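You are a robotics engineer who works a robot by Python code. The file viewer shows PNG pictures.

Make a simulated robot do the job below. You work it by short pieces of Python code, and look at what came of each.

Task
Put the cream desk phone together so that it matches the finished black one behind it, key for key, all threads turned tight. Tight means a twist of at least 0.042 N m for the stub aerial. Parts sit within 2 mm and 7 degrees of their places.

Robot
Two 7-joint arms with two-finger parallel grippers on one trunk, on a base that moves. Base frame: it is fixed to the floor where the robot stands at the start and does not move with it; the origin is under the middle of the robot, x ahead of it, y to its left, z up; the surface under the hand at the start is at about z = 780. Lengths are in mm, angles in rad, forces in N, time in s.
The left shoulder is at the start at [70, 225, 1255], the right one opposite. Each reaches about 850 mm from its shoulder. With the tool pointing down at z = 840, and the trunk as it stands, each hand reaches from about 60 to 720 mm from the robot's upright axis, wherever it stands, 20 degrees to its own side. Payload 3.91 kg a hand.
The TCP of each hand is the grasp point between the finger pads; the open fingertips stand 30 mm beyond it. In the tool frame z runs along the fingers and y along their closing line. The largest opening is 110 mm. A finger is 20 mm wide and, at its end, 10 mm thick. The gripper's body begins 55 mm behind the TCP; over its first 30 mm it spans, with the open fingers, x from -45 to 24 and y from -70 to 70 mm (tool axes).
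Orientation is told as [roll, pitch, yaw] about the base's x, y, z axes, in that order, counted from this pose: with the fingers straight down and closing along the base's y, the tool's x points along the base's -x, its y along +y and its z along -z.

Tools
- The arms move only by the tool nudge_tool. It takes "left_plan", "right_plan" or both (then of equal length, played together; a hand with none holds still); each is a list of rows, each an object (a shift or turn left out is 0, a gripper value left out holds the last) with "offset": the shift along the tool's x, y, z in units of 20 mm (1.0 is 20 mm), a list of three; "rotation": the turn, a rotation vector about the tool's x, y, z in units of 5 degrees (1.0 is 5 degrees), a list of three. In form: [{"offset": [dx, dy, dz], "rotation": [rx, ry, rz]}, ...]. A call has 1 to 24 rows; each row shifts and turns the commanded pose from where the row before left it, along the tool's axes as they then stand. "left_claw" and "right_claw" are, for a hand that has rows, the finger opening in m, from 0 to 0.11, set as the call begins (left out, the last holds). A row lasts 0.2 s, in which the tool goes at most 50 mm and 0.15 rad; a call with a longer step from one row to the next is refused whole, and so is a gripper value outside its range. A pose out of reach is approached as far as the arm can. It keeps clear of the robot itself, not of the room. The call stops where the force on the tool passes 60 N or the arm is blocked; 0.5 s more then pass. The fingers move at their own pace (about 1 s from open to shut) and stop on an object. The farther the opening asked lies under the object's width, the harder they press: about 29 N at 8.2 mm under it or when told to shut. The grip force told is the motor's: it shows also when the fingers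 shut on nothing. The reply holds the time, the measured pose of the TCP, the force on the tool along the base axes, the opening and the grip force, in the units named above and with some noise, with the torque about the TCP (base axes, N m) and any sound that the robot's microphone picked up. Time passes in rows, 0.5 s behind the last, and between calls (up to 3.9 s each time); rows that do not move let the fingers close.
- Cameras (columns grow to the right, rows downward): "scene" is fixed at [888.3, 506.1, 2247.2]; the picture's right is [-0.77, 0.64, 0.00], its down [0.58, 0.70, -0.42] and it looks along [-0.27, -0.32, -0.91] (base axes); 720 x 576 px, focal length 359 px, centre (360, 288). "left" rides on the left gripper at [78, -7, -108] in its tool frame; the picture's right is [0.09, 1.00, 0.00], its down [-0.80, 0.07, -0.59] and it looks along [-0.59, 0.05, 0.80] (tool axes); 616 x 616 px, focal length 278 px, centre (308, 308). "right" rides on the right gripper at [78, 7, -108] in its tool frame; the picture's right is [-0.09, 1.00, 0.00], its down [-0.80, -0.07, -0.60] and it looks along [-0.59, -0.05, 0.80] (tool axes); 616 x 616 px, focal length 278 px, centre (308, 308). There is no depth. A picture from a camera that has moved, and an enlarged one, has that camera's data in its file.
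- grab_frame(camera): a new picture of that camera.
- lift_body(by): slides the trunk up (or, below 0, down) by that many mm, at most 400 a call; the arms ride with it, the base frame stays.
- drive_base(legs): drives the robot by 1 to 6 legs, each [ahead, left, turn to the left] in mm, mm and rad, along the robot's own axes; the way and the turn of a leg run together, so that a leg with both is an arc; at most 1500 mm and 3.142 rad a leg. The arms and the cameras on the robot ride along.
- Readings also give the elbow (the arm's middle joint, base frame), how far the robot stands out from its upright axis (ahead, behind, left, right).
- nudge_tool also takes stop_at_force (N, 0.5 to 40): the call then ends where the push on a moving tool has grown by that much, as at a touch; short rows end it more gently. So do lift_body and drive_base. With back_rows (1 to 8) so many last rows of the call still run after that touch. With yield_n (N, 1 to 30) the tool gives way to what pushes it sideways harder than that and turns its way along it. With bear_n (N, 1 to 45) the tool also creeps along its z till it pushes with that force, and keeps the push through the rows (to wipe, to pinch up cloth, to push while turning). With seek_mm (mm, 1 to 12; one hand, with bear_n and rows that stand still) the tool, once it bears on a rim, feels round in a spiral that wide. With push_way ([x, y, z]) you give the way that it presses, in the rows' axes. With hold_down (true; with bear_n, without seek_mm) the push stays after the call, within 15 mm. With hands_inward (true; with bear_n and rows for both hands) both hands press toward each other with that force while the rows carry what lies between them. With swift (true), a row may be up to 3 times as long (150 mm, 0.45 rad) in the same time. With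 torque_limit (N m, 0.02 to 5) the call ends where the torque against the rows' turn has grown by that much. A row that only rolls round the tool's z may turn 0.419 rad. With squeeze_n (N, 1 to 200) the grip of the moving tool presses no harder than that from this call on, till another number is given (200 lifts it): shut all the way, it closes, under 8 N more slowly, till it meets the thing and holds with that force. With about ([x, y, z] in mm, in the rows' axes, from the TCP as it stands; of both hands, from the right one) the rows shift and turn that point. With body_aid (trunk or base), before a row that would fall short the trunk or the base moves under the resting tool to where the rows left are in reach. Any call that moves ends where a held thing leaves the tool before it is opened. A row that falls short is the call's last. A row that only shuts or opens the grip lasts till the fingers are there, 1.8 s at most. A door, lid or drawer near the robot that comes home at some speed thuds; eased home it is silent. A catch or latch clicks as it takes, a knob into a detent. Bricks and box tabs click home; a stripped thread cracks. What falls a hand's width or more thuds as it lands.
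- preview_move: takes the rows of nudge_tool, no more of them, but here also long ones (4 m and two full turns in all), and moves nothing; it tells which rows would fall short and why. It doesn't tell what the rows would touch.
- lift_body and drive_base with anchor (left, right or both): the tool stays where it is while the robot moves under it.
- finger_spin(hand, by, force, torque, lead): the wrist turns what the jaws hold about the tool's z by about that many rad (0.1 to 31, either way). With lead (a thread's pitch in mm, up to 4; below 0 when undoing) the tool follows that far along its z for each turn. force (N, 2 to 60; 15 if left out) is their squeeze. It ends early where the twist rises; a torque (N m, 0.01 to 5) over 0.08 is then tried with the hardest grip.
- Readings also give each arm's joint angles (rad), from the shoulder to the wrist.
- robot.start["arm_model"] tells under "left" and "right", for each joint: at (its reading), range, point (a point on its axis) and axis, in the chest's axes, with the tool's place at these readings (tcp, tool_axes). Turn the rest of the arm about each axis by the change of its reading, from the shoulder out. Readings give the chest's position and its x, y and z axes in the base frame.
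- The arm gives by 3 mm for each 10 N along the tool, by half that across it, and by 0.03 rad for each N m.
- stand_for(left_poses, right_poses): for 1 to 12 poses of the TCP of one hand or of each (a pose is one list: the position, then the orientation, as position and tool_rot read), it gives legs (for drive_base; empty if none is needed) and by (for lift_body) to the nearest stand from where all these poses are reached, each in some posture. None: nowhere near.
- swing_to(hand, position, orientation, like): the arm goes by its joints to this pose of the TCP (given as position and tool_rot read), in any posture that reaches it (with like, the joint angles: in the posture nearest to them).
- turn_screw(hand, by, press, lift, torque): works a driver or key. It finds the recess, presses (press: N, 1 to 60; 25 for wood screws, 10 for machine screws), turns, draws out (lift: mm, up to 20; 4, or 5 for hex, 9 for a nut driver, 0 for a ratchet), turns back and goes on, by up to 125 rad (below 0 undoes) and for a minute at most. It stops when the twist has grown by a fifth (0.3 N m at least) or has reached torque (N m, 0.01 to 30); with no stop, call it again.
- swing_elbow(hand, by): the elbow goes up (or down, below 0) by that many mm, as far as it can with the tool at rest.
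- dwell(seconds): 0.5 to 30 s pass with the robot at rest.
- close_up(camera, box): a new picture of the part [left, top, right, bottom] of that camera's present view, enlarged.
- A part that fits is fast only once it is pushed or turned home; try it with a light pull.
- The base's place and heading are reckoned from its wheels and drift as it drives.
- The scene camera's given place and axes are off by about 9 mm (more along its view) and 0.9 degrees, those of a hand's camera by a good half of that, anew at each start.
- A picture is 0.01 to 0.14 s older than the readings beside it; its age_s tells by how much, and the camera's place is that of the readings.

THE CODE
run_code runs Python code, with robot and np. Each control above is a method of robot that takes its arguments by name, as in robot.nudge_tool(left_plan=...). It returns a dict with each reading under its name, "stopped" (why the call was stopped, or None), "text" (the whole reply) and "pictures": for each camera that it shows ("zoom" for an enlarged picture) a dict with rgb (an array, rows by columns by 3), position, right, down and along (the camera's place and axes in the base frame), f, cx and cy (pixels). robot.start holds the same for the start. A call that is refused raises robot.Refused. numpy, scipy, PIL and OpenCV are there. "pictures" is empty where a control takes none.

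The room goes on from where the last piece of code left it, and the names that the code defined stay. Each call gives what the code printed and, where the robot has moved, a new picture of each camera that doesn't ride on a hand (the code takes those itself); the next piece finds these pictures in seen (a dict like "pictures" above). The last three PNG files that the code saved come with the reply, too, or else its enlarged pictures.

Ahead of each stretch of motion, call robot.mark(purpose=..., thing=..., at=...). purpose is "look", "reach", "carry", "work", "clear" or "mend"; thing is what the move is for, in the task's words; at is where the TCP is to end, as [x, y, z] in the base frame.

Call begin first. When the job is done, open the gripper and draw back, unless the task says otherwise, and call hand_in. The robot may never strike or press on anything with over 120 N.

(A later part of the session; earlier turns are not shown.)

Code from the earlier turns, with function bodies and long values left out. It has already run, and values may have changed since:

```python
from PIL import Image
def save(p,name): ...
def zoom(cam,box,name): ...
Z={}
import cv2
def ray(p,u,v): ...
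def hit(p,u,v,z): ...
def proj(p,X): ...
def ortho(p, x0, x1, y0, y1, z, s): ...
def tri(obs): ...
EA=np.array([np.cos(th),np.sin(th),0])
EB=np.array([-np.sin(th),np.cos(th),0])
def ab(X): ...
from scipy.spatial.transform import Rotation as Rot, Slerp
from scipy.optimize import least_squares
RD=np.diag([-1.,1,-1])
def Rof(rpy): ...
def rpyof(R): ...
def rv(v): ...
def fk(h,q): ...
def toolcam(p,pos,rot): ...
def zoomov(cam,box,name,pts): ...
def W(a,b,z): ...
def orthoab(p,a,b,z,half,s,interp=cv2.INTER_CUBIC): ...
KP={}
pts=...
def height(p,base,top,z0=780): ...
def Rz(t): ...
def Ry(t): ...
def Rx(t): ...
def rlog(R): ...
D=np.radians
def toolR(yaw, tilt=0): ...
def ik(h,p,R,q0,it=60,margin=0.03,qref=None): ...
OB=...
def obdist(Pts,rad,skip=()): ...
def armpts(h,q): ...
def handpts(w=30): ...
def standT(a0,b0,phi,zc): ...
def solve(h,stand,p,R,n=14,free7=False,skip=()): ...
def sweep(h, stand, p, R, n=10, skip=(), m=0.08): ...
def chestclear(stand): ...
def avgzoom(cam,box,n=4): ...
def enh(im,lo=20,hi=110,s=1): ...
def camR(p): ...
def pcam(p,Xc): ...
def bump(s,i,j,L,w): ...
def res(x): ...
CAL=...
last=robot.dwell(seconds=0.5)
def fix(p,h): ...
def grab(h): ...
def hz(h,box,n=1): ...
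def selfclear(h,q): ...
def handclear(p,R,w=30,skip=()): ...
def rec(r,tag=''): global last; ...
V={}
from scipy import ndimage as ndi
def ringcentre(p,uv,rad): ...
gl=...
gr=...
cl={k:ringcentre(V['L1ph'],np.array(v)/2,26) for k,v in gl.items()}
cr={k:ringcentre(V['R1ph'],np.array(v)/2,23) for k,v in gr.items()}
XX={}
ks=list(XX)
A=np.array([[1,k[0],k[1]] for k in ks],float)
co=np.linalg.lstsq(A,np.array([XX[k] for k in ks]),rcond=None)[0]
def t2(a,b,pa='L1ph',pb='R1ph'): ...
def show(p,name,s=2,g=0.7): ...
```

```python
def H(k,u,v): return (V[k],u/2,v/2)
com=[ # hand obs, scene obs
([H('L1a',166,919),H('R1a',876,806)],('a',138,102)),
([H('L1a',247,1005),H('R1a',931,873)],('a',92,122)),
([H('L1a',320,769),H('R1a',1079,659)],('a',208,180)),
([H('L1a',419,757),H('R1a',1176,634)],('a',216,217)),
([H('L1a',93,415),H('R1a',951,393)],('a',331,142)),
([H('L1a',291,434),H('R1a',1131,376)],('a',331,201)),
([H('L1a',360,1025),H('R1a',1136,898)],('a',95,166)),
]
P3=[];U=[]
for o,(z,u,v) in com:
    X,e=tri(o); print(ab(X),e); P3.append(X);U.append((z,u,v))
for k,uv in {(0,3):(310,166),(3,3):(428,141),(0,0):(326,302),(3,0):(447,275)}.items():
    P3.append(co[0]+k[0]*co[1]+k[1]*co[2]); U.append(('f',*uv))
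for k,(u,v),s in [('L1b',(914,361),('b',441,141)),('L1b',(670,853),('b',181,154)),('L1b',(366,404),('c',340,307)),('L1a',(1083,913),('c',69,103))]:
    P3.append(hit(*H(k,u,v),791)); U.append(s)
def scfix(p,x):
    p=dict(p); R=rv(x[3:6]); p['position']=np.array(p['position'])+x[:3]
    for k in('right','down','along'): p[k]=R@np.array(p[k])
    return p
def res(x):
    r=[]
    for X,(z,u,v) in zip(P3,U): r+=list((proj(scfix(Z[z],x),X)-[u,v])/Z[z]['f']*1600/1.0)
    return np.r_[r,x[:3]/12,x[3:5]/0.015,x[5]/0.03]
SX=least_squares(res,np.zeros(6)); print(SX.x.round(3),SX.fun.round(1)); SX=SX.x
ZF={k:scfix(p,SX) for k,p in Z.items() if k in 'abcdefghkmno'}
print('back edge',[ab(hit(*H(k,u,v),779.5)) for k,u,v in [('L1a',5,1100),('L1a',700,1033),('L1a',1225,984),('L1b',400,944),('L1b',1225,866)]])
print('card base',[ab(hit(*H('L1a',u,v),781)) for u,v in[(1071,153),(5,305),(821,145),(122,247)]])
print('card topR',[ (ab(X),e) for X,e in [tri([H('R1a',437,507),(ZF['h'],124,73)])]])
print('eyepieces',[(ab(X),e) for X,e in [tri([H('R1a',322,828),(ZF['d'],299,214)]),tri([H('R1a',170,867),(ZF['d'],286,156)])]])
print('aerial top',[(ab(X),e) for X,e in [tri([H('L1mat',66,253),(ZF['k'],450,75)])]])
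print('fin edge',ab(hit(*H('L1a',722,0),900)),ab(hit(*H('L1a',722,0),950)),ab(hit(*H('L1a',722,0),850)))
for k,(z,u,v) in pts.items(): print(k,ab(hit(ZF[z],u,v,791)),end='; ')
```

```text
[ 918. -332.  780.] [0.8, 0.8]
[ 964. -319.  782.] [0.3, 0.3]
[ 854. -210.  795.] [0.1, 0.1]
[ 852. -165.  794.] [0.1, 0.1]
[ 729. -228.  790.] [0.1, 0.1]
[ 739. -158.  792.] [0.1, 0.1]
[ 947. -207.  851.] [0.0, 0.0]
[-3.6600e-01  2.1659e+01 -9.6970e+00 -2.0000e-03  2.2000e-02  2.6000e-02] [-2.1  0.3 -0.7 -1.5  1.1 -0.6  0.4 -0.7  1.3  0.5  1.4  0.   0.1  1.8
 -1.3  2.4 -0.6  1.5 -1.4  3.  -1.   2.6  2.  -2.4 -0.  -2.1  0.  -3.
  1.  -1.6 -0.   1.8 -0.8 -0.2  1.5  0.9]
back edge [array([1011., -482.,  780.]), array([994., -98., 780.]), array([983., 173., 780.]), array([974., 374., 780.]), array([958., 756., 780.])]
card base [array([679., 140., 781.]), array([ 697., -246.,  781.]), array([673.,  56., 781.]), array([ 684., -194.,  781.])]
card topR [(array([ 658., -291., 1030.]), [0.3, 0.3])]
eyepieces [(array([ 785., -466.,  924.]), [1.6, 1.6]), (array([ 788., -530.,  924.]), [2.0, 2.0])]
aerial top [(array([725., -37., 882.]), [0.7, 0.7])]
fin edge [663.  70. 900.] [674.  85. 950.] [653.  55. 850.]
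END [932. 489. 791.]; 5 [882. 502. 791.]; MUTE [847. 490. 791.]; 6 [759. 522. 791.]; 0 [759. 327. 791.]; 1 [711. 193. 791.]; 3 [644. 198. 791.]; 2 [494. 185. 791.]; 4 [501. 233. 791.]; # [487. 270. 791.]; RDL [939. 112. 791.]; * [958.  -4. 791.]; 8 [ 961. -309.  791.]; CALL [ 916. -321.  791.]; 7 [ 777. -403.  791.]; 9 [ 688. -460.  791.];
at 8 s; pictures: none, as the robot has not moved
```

```python
th=np.radians(-21.65); EA=np.array([np.cos(th),np.sin(th),0]); EB=np.array([-np.sin(th),np.cos(th),0]); RB=Rz(th)
def ab1(X): return (np.asarray(X)@RB).round(1)
old=np.array([KP[k] for k in pts]); KP={k:(hit(ZF[z],u,v,791)@RB)[:2] for k,(z,u,v) in pts.items()}; new=np.array([KP[k] for k in pts])
print({k:v.round(0).tolist() for k,v in KP.items()}); print((new-old).round(0).tolist())
print('back edge',[ab(hit(*H(k,u,v),779.5)) for k,u,v in [('L1a',5,1100),('L1a',700,1033),('L1a',1225,984),('L1b',400,944),('L1b',1225,866)]])
print('grid',(co@RB).round(2))
print('card base',[ab(hit(*H('L1a',u,v),781)) for u,v in[(1071,153),(5,305),(821,145),(122,247)]])
X,e=tri([H('R1a',437,507),(ZF['h'],124,73)]); print('card topR',ab(X),'topL',ab(hit(ZF['h'],211,411,X[2])),'botL',ab(hit(ZF['h'],376,491,782)))
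bf=hit(*H('L1a',821,145),781)@RB
o,d=ray(*H('L1a',722,0)); o=o@RB; d=d@RB; print('fin edge',(o+d*(bf[1]-o[1])/d[1]).round(0))
for zz in(786,790): print('display',[ab1(hit(*H('L1mat',u,v),zz)) for u,v in[(500,160),(874,110),(908,274),(551,323)]])
print('plate',[ab1(hit(*H('L1mat',u,v),790)) for u,v in[(425,531),(917,468),(1065,1117),(645,1164)]])
print('holes',[ab1(hit(*H('L1mat',u,v),790)) for u,v in[(524,609),(858,566),(937,880),(627,916)]])
print('mat',[ab1(hit(*H('L1mat',u,v),780)) for u,v in[(186,138),(965,30),(1190,1150),(585,1217)]])
print('brackets',[ab1(hit(*H('L1ph',u,v),806)) for u,v in[(158,813),(147,977),(582,960),(608,793)]])
print('cradle foot',[ab1(hit(*H('L1ph',u,v),803)) for u,v in[(667,985),(703,800),(1025,785)]], 'top',height(V['L1ph'],(703/2,800/2),(748/2,851/2),803))
print('cradle top',[ab1(hit(*H('L1ph',u,v),826)) for u,v in[(748,851),(1088,832),(1038,1020),(715,1035)]])
print('stud',ab1(hit(*H('L1ph',155,1109),811)))
```

```text
{'END': [952.0, 448.0], '5': [903.0, 464.0], 'MUTE': [867.0, 453.0], '6': [781.0, 489.0], '0': [772.0, 295.0], '1': [719.0, 162.0], '3': [652.0, 170.0], '2': [501.0, 164.0], '4': [511.0, 211.0], '#': [498.0, 249.0], 'RDL': [943.0, 71.0], '*': [957.0, -45.0], '8': [947.0, -350.0], 'CALL': [901.0, -360.0], '7': [759.0, -436.0], '9': [668.0, -489.0]}
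[[-10.0, -25.0], [-10.0, -24.0], [-9.0, -24.0], [-8.0, -23.0], [-11.0, -22.0], [-13.0, -22.0], [-12.0, -22.0], [-12.0, -21.0], [-12.0, -20.0], [-11.0, -20.0], [-16.0, -24.0], [-17.0, -24.0], [-21.0, -25.0], [-21.0, -25.0], [-22.0, -26.0], [-23.0, -27.0]]
back edge [array([ 989., -525.,  780.]), array([ 989., -141.,  780.]), array([989., 131., 780.]), array([989., 332., 780.]), array([989., 714., 780.])]
grid [[ 8.8948e+02  3.1448e+02  8.0378e+02]
 [-1.8670e+01  9.7000e-01  2.7000e-01]
 [-1.3100e+00 -2.2530e+01 -5.0000e-02]]
card base [array([685., 111., 781.]), array([ 685., -276.,  781.]), array([675.,  28., 781.]), array([ 675., -223.,  781.])]
card topR [ 645. -319. 1030.] topL [ 644.  105. 1030.] botL [495. 108. 782.]
fin edge [655.  28. 852.]
display [array([709.6, -33.9, 786. ]), array([709.7,  36.7, 786. ]), array([733.3,  36.1, 786. ]), array([733.6, -33.7, 786. ])]
display [array([710. , -32.4, 790. ]), array([710. ,  37.6, 790. ]), array([733.5,  37.1, 790. ]), array([733.8, -32.2, 790. ])]
plate [array([763.1, -69.6, 790. ]), array([762.8,  30.4, 790. ]), array([886.4,  29.7, 790. ]), array([886.9, -70.2, 790. ])]
holes [array([777.8, -55.3, 790. ]), array([777.4,  14.1, 790. ]), array([834.9,  14.1, 790. ]), array([835.1, -55.2, 790. ])]
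mat [array([700.2, -92.7, 780. ]), array([700. ,  54.9, 780. ]), array([899.4,  54.9, 780. ]), array([900.2, -93.5, 780. ])]
brackets [array([898.8, 242.3, 806. ]), array([926. , 241.1, 806. ]), array([930.7, 315.4, 806. ]), array([903.1, 316.6, 806. ])]
cradle foot [array([937.6, 331.6, 803. ]), array([906.8, 333.6, 803. ]), array([909.8, 386.7, 803. ])] top (array([907., 334., 803.]), array([908., 333., 828.]))
cradle top [array([908.6, 333.7, 826. ]), array([911.1, 387.6, 826. ]), array([941.4, 385.9, 826. ]), array([938.5, 332.5, 826. ])]
stud [947.6 242.1 811. ]
at 8 s; pictures: none, as the robot has not moved
```

```python
for k in list(OB):
    if k.startswith('card') and k!='card2': del OB[k]; continue
    o=list(OB[k]); da=-10 if o[2]>100 else -20; OB[k]=tuple([o[0]+da,o[1]+da,o[2]-24,o[3]-24]+o[4:])
OB['wall']=(997,1300,-2000,2000,2000); OB['bench']=(465,997,-1500,765,778)
for i in range(12): OB[f'card{i}']=(490+i*12.6,490+(i+1)*12.6+4,-320,108,780+(i+1)*21.2,780+i*21.2-10)
del OB['fin1'],OB['fin2']
for n,b in(('A',28),('B',-223)):
    for i in range(4): OB[f'fin{n}{i}']=(560,676-i*14,b-3,b+3,830+i*50)
OB['aerial']=(720,733,-75,-62,884); OB['cream']=(810,965,222,392,806); OB['cradle']=(907,941,333,388,829)
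OB['michead']=(755,860,-560,-430,1020); OB['eyep2']=(745,800,-585,-480,945)
Tcam=lambda h,u,v,z: (lambda o,d:o+d*(z-o[2])/d[2])(CAL[h]['c'],CAL[h]['R'].T@np.array([(u-308)/277.7,(v-308)/277.7,1]))
print('rail corners',Tcam('left',120,335,-55).round(0),Tcam('left',518,361,-55).round(0))
YAW={'left':-11.,'right':-11.}
def mkR(v): return Rz(D(v[3]))@Ry(-D(v[4]))@Rx(D(v[5]))@RD
def params(P,R,yaw0):
    y,p,r=Rot.from_matrix(R@RD).as_euler('ZYX',degrees=True); y+=360*round((yaw0-y)/360)
    return np.r_[P,y,-p,r]
def cur(h):
    p=grab(h); v=params(p['Pt']@RB,RB.T@p['Rt'],YAW[h]); YAW[h]=v[3]; return v
def chest():
    C=np.array(last['chest axes']).T; C=Rot.from_matrix(C).as_matrix(); return RB.T@C, np.array(last['chest position'])@RB
def mkpath(v0,wps,vmax=42,wmax=7.6,blend=25,n=None,ease=2.0):
    Wp=[np.array(v0,float)]+[np.r_[w,[0]*(6-len(w))].astype(float) for w in wps]
    seg=[max(np.linalg.norm(b[:3]-a[:3])/vmax,np.linalg.norm(b[3:]-a[3:])/wmax,1e-6) for a,b in zip(Wp,Wp[1:])]
    s=np.r_[0,np.cumsum(seg)]; T=s[-1]; N=600; t=np.linspace(0,T,N); X=np.stack([np.interp(t,s,[w[i] for w in Wp]) for i in range(6)],1)
    if len(wps)>1 and blend>0:
        k=int(min(N//3,blend/vmax/T*N)); 
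        if k>0:
            Xp=np.vstack([2*X[0]-X[k:0:-1],X,2*X[-1]-X[-2:-k-2:-1]]); ker=np.ones(2*k+1)/(2*k+1); X=np.stack([np.convolve(Xp[:,i],ker,'valid') for i in range(6)],1)
    if n is None: n=max(1,int(np.ceil(T+ease*min(1,np.sqrt(T)))))
    e=min(n/2,max(n-T,1e-3)); tt=np.linspace(0,n,2001); vel=np.minimum(1,np.minimum(tt,n-tt)/e); u=np.r_[0,np.cumsum((vel[1:]+vel[:-1])/2)]; u/=u[-1]
    uu=np.interp(np.arange(n+1),tt,u)*T
    return np.stack([np.interp(uu,t,X[:,i]) for i in range(6)],1)
def torows(path):
    rows=[]
    for a,b in zip(path,path[1:]):
        Ra,Rb=mkR(a),mkR(b); rows.append({'offset':[round(float(x),5) for x in Ra.T@(b[:3]-a[:3])/20],'rotation':[round(float(x),5) for x in np.degrees(rlog(Ra.T@Rb))/5]})
    return rows
def sim(h,path,q=None,w=30,skip=('bench',),verbose=True,ch=None):
    Rs,ts=chest() if ch is None else ch; q=np.array(last[h+'_joint angles'] if q is None else q,float); out=[]
    for v in path:
        R=mkR(v); q,ok=ik(h,Rs.T@(v[:3]-ts),Rs.T@R,q,margin=0.005)
        P,rad=armpts(h,q); out.append((ok,obdist(P@Rs.T+ts,rad),handclear(v[:3],R,w,skip),selfclear(h,q),q.copy(),fk(h,q)[2][3]@Rs.T+ts))
    if verbose:
        a=min(range(len(out)),key=lambda i:out[i][1][0]); b=min(range(len(out)),key=lambda i:out[i][2][0])
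        print(f'{h}: rows {len(path)-1}, ikfail {[i for i,o in enumerate(out) if not o[0]]}, arm {out[a][1]}@{a}, hand {out[b][2]}@{b}, self {min(o[3] for o in out):.0f}, end q {out[-1][4].round(2)} elbow {out[-1][5].round(0)}')
    return out
def plan(h,wps,w=30,skip=('bench',),v0=None,**kw):
    path=mkpath(cur(h) if v0 is None else v0,wps,**kw); sim(h,path,w=w,skip=skip); rows=torows(path)
    if len(rows)<=24: print('  preview:',robot.preview_move(**{h+'_plan':rows})['text'][:400])
    return path
def toBase(v): return [round(float(x),1) for x in RB@np.array(v[:3])]
def brief(h,r=None):
    r=r or last; print(f"  [{h}] stop={r['stopped']} pose={cur(h).round(1)} w={r[h+'_width']} grip={r[h+'_finger_force']} F={r[h+'_force']} q={np.round(r[h+'_joint angles'],2)} elbow={ab(r[h+'_elbow'])}", {k:v for k,v in r.items() if 'sound' in k or 'short' in k or 'heard' in k or 'micro' in k} or '')
def run(h,path,claw=None,pre=0,post=0,quiet=False,**kw):
    zero={'offset':[0,0,0],'rotation':[0,0,0]}
    rows=[zero]*pre+torows(path)+[zero]*post
    for i in range(0,len(rows),24):
        a={h+'_plan':rows[i:i+24]}
        if claw is not None and i==0: a[h+'_claw']=claw/1000
        r=rec(robot.nudge_tool(**a,**kw),h)
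        if r['stopped']: break
    YAW[h]=path[-1][3] if not r['stopped'] else YAW[h]
    if not quiet: brief(h,r)
    return r
print(cur('left'),cur('right'))
path=plan('left',[(790,60,1020,-75,0),(738,4,880,-90,0)],w=44,blend=60)
```

```text
rail corners [ 23. -55. -55.] [ 23.  54. -55.]
[ 8.32479734e+02  1.52635451e+02  1.19026687e+03 -1.11087334e+01
 -2.15962950e-01  7.69447710e-02] [ 6.58113780e+02 -1.67630752e+02  1.17675978e+03 -1.11994806e+01
 -3.98765971e-01  1.27738480e-01]
left: rows 15, ikfail [], arm (45.7, 'card11', 13)@15, hand (27.0, 'finA2', 3)@15, self 133, end q [ 1.59 -0.09 -2.25  1.4  -0.89  0.13  1.72] elbow [ 720.  232. 1319.]
  preview: every row is in reach
at 8 s; pictures: scene
```

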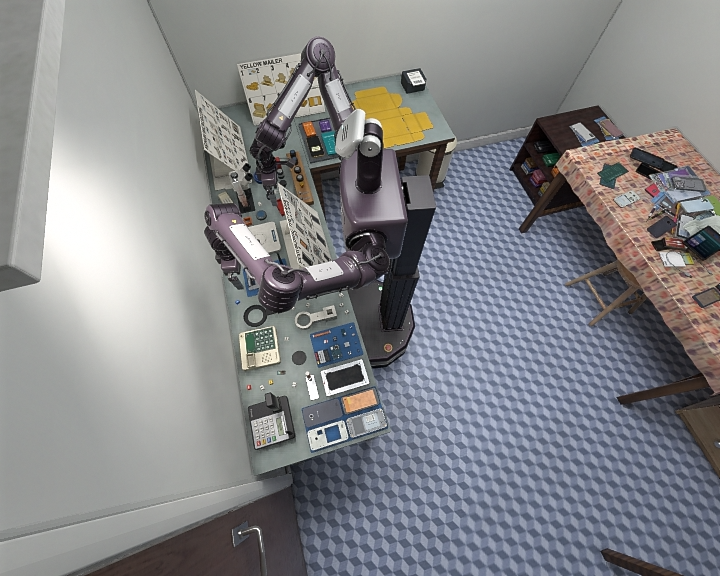

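```python
robot.mark(purpose='reach',thing='display',at=toBase((722,2,812)))
r=run('left',path,claw=38)
p=grab('left'); V['L2']=p; show(p,'l.png')
def zat(h,X,half=52,n=2):
    p=grab(h); u,v=proj(p,RB@np.array(X,float)); u=np.clip(u,half,616-half); v=np.clip(v,half,616-half)
    return hz(h,[round(u-half),round(v-half),round(u+half),round(v+half)],n)
V['L2d']=zat('left',(722,2,788),75); show(V['L2d'],'z1.png')
```

```text
[left] stop=None pose=[ 7.384e+02  3.900e+00  8.811e+02 -8.980e+01  1.000e-01  0.000e+00] w=38.0 grip=0.1 F=[1.5, 0.3, 0.3] q=[ 1.61 -0.09 -2.26  1.43 -0.88  0.12  1.74] elbow=[ 717.  230. 1323.]
at 12 s; pictures: scene, l.png, z1.png
```

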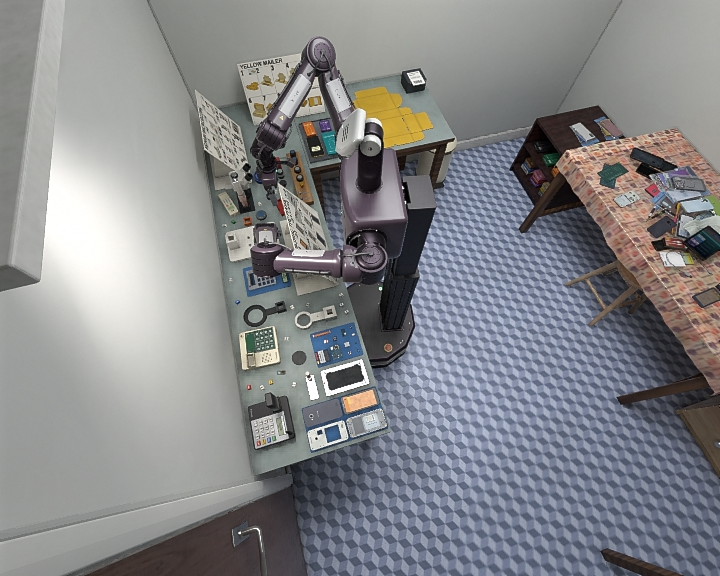

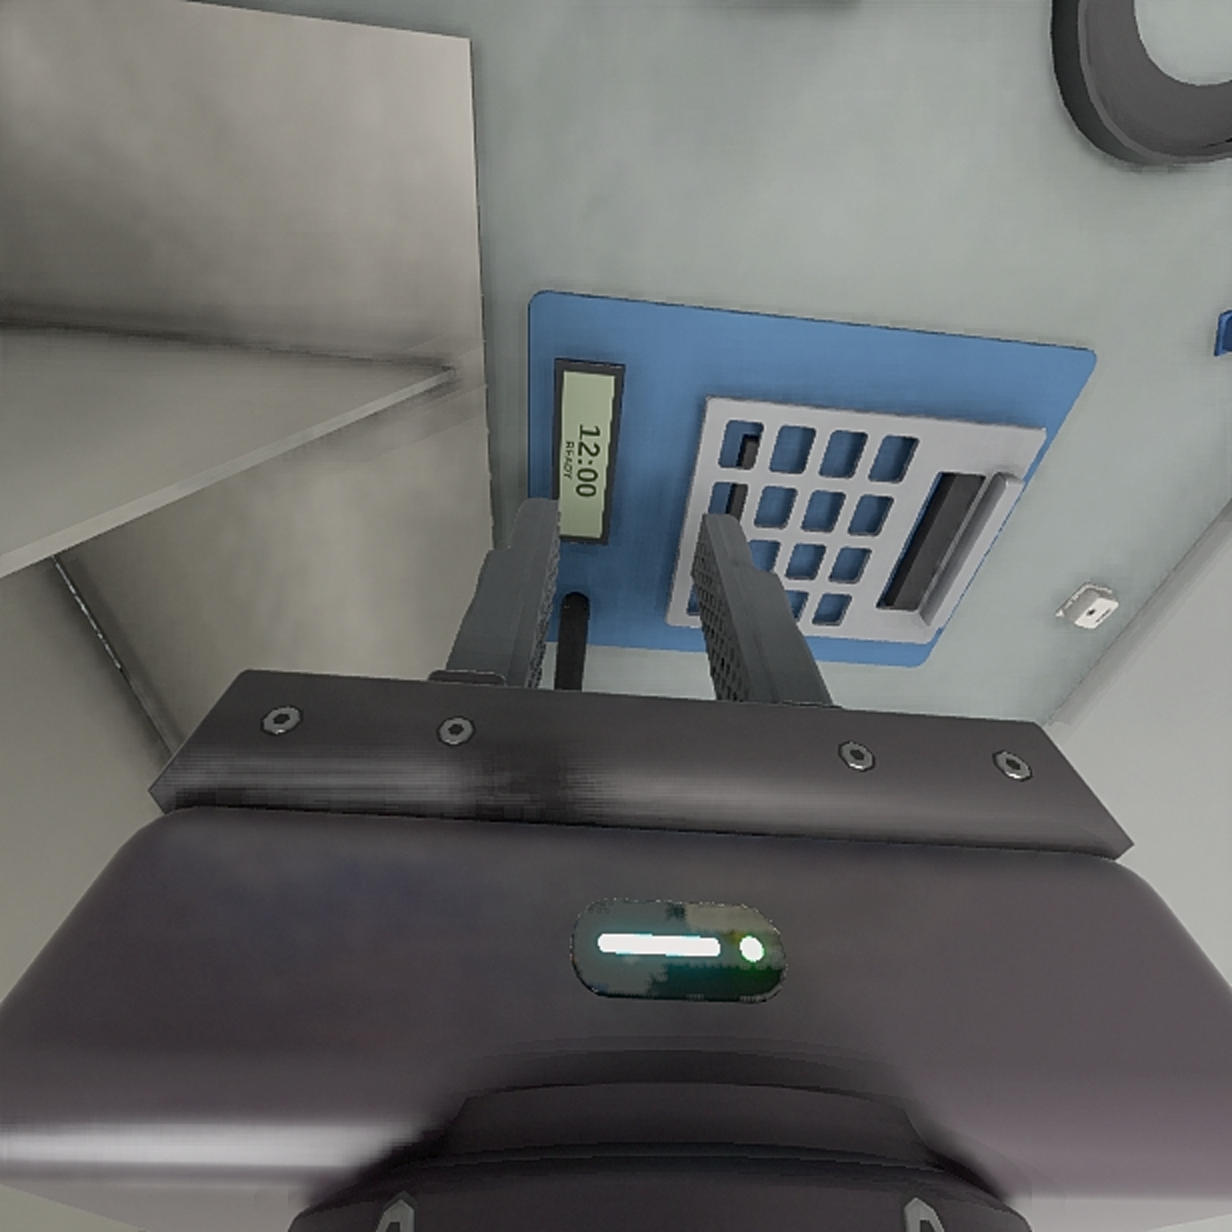

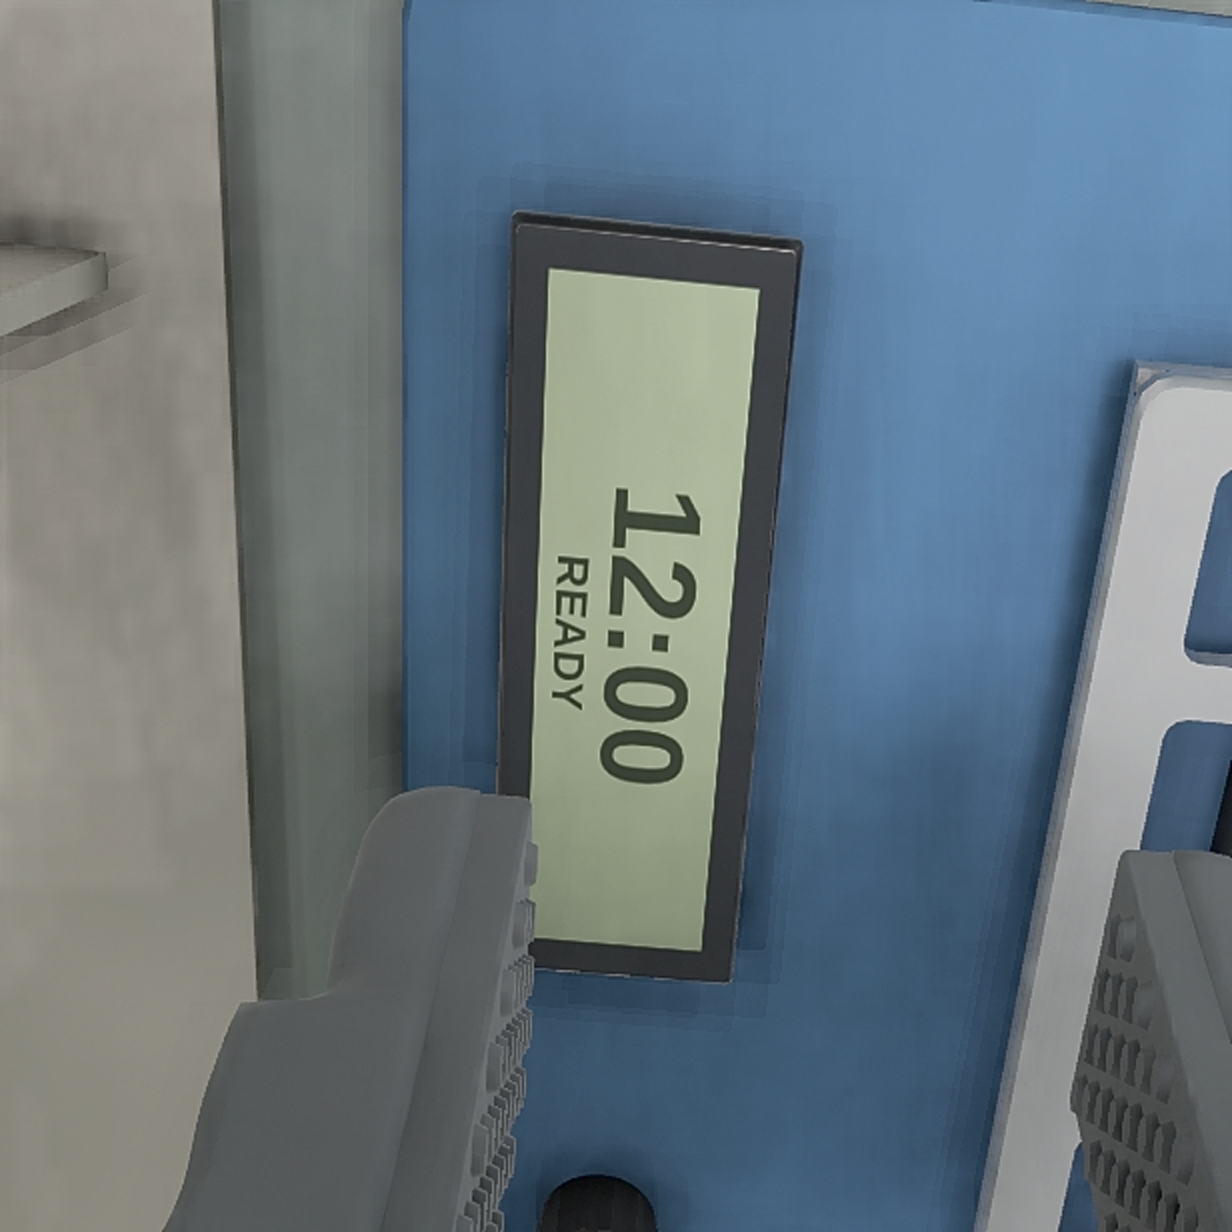

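```python
np.set_printoptions(suppress=True,linewidth=200)
def T2(*obs):
    X,e=tri([H(*o) for o in obs]); return ab1(X),e
print('lcd',T2(('L1mat',857,135),('L2d',549,267)),T2(('L1mat',883,256),('L2d',760,290)),T2(('L1mat',560,299),('L2d',701,950)))
print('frame',T2(('L1mat',872,112),('L2d',517,224)),T2(('L1mat',905,272),('L2d',797,251)),T2(('L1mat',551,322),('L2d',730,982)))
print('holes',T2(('L1mat',858,566),('L2',741,444)),T2(('L1mat',937,880),('L2',894,459)),T2(('L1mat',627,916),('L2',833,610)))
print('mat',T2(('L1mat',965,30),('L2',529,290)),T2(('L1mat',1190,1150),('L2',1101,350)),T2(('L1mat',585,1217),('L2',922,668)))
p=V['L2d']
for s in(-1,1):
    for x in(9.48,-9.48): print(s,x,(2*proj(p,p['Pt']+p['Rt']@np.array([x,s*(19+.475),29.8]))).round(0))
print('bottom edge',height(p,(800/2,241/2),(797/2,251/2),781))
V['L2e']=zat('left',(722,36,786),25,3); show(V['L2e'],'z1.png')
V['L2p']=zat('left',(825,-20,795),105,3); show(V['L2p'],'z2.png')
V['L2k']=zat('left',(957,-45,788),30,3); show(V['L2k'],'z3.png')
```

```text
lcd (array([720.7,  55.1, 883. ]), [0.8, 0.8]) (array([731.6,  38.2, 814.3]), [0.9, 0.9]) (array([731.5, -24.9, 801.2]), [0.5, 0.5])
frame (array([716.7,  51.6, 857.9]), [1.5, 1.5]) (array([734. ,  40.1, 809.3]), [1.0, 1.0]) (array([734.5, -27.5, 802. ]), [0.4, 0.4])
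holes (array([776.8,  17.3, 802.9]), [0.4, 0.4]) (array([833.6,  15.8, 798.1]), [0.5, 0.5]) (array([833.6, -51.4, 799.1]), [0.0, 0.0])
mat (array([696.8,  48. , 744.1]), [0.6, 0.6]) (array([899.4,  54.4, 780.3]), [0.5, 0.5]) (array([898.7, -92.2, 784. ]), [0.6, 0.6])
-1 9.48 [534. 803.]
-1 -9.48 [ 526. 1049.]
1 9.48 [1118.  853.]
1 -9.48 [1069. 1091.]
bottom edge (array([735.,  33., 781.]), array([735.,  33., 784.]))
at 12 s; pictures: z1.png, z2.png, z3.png
```

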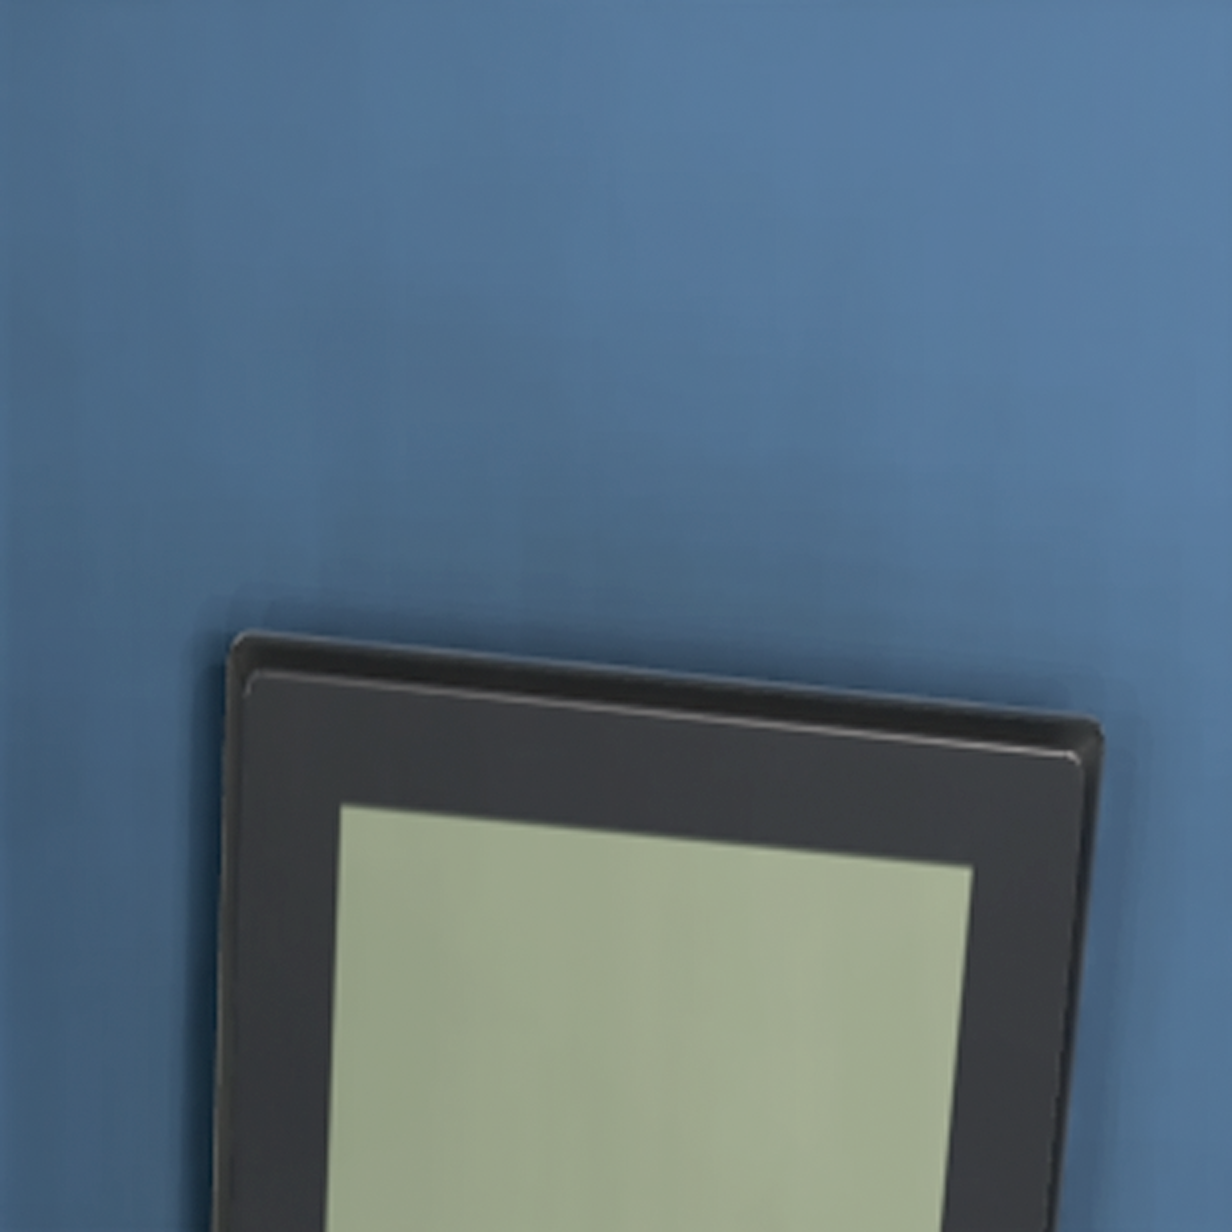

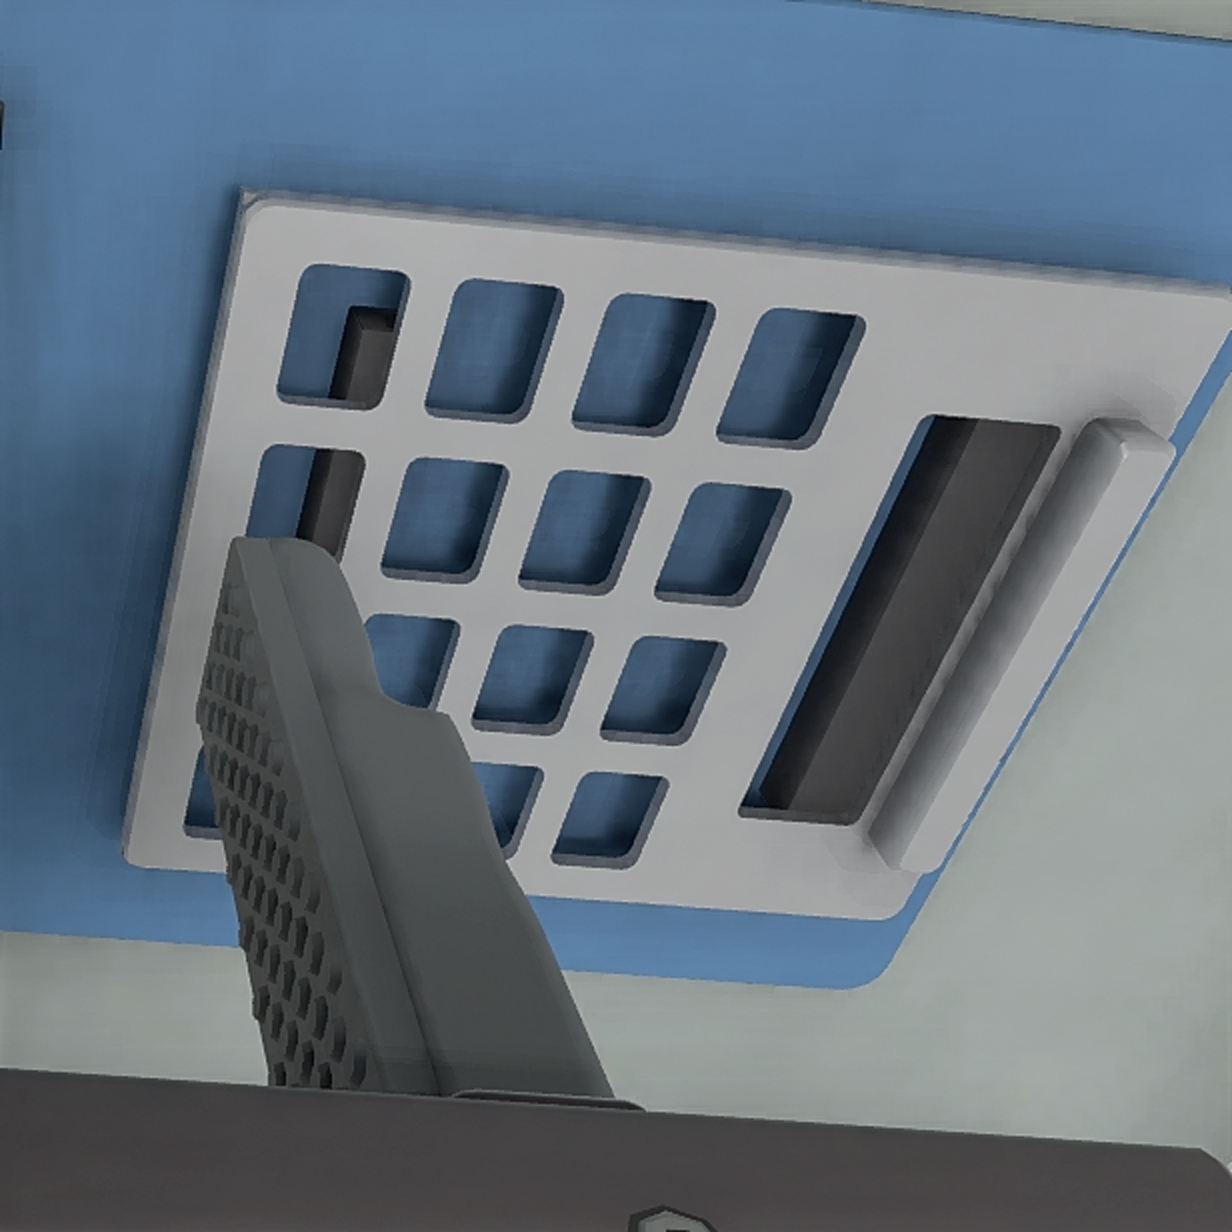

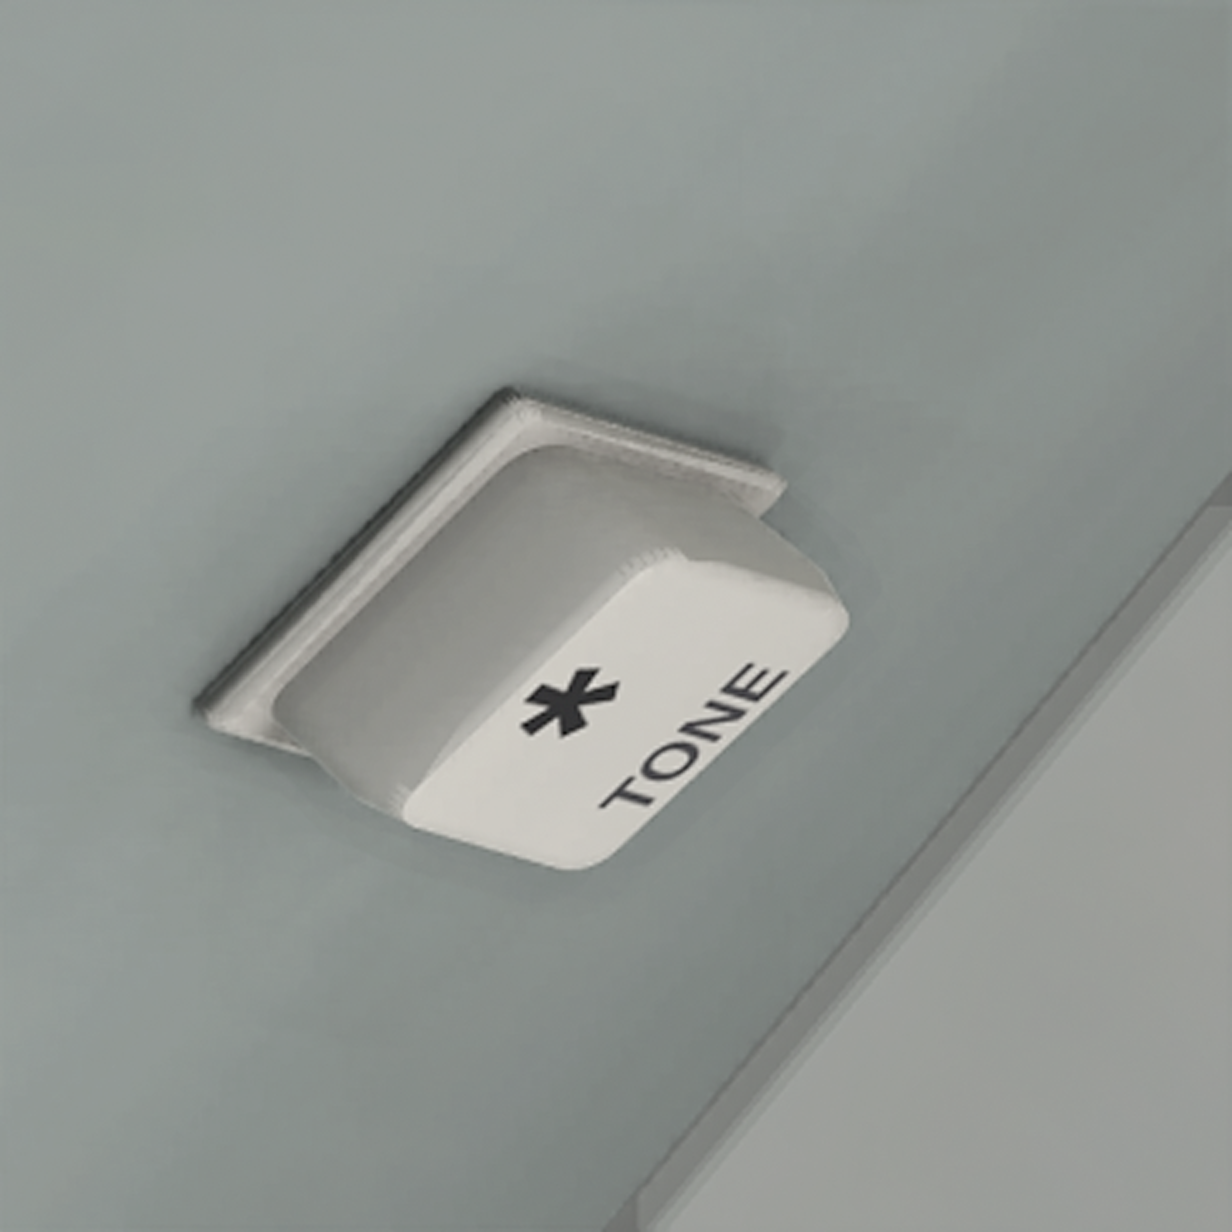

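```python
V['R2d']=zat('right',(724,2,786),35,3); show(V['R2d'],'z1.png')
V['R2p']=zat('right',(825,-20,795),55,3); show(V['R2p'],'z2.png')
V['L2f']=zat('left',(722,-40,786),35,3); show(V['L2f'],'z3.png')
```

```text
at 12 s; pictures: z1.png, z2.png, z3.png
```

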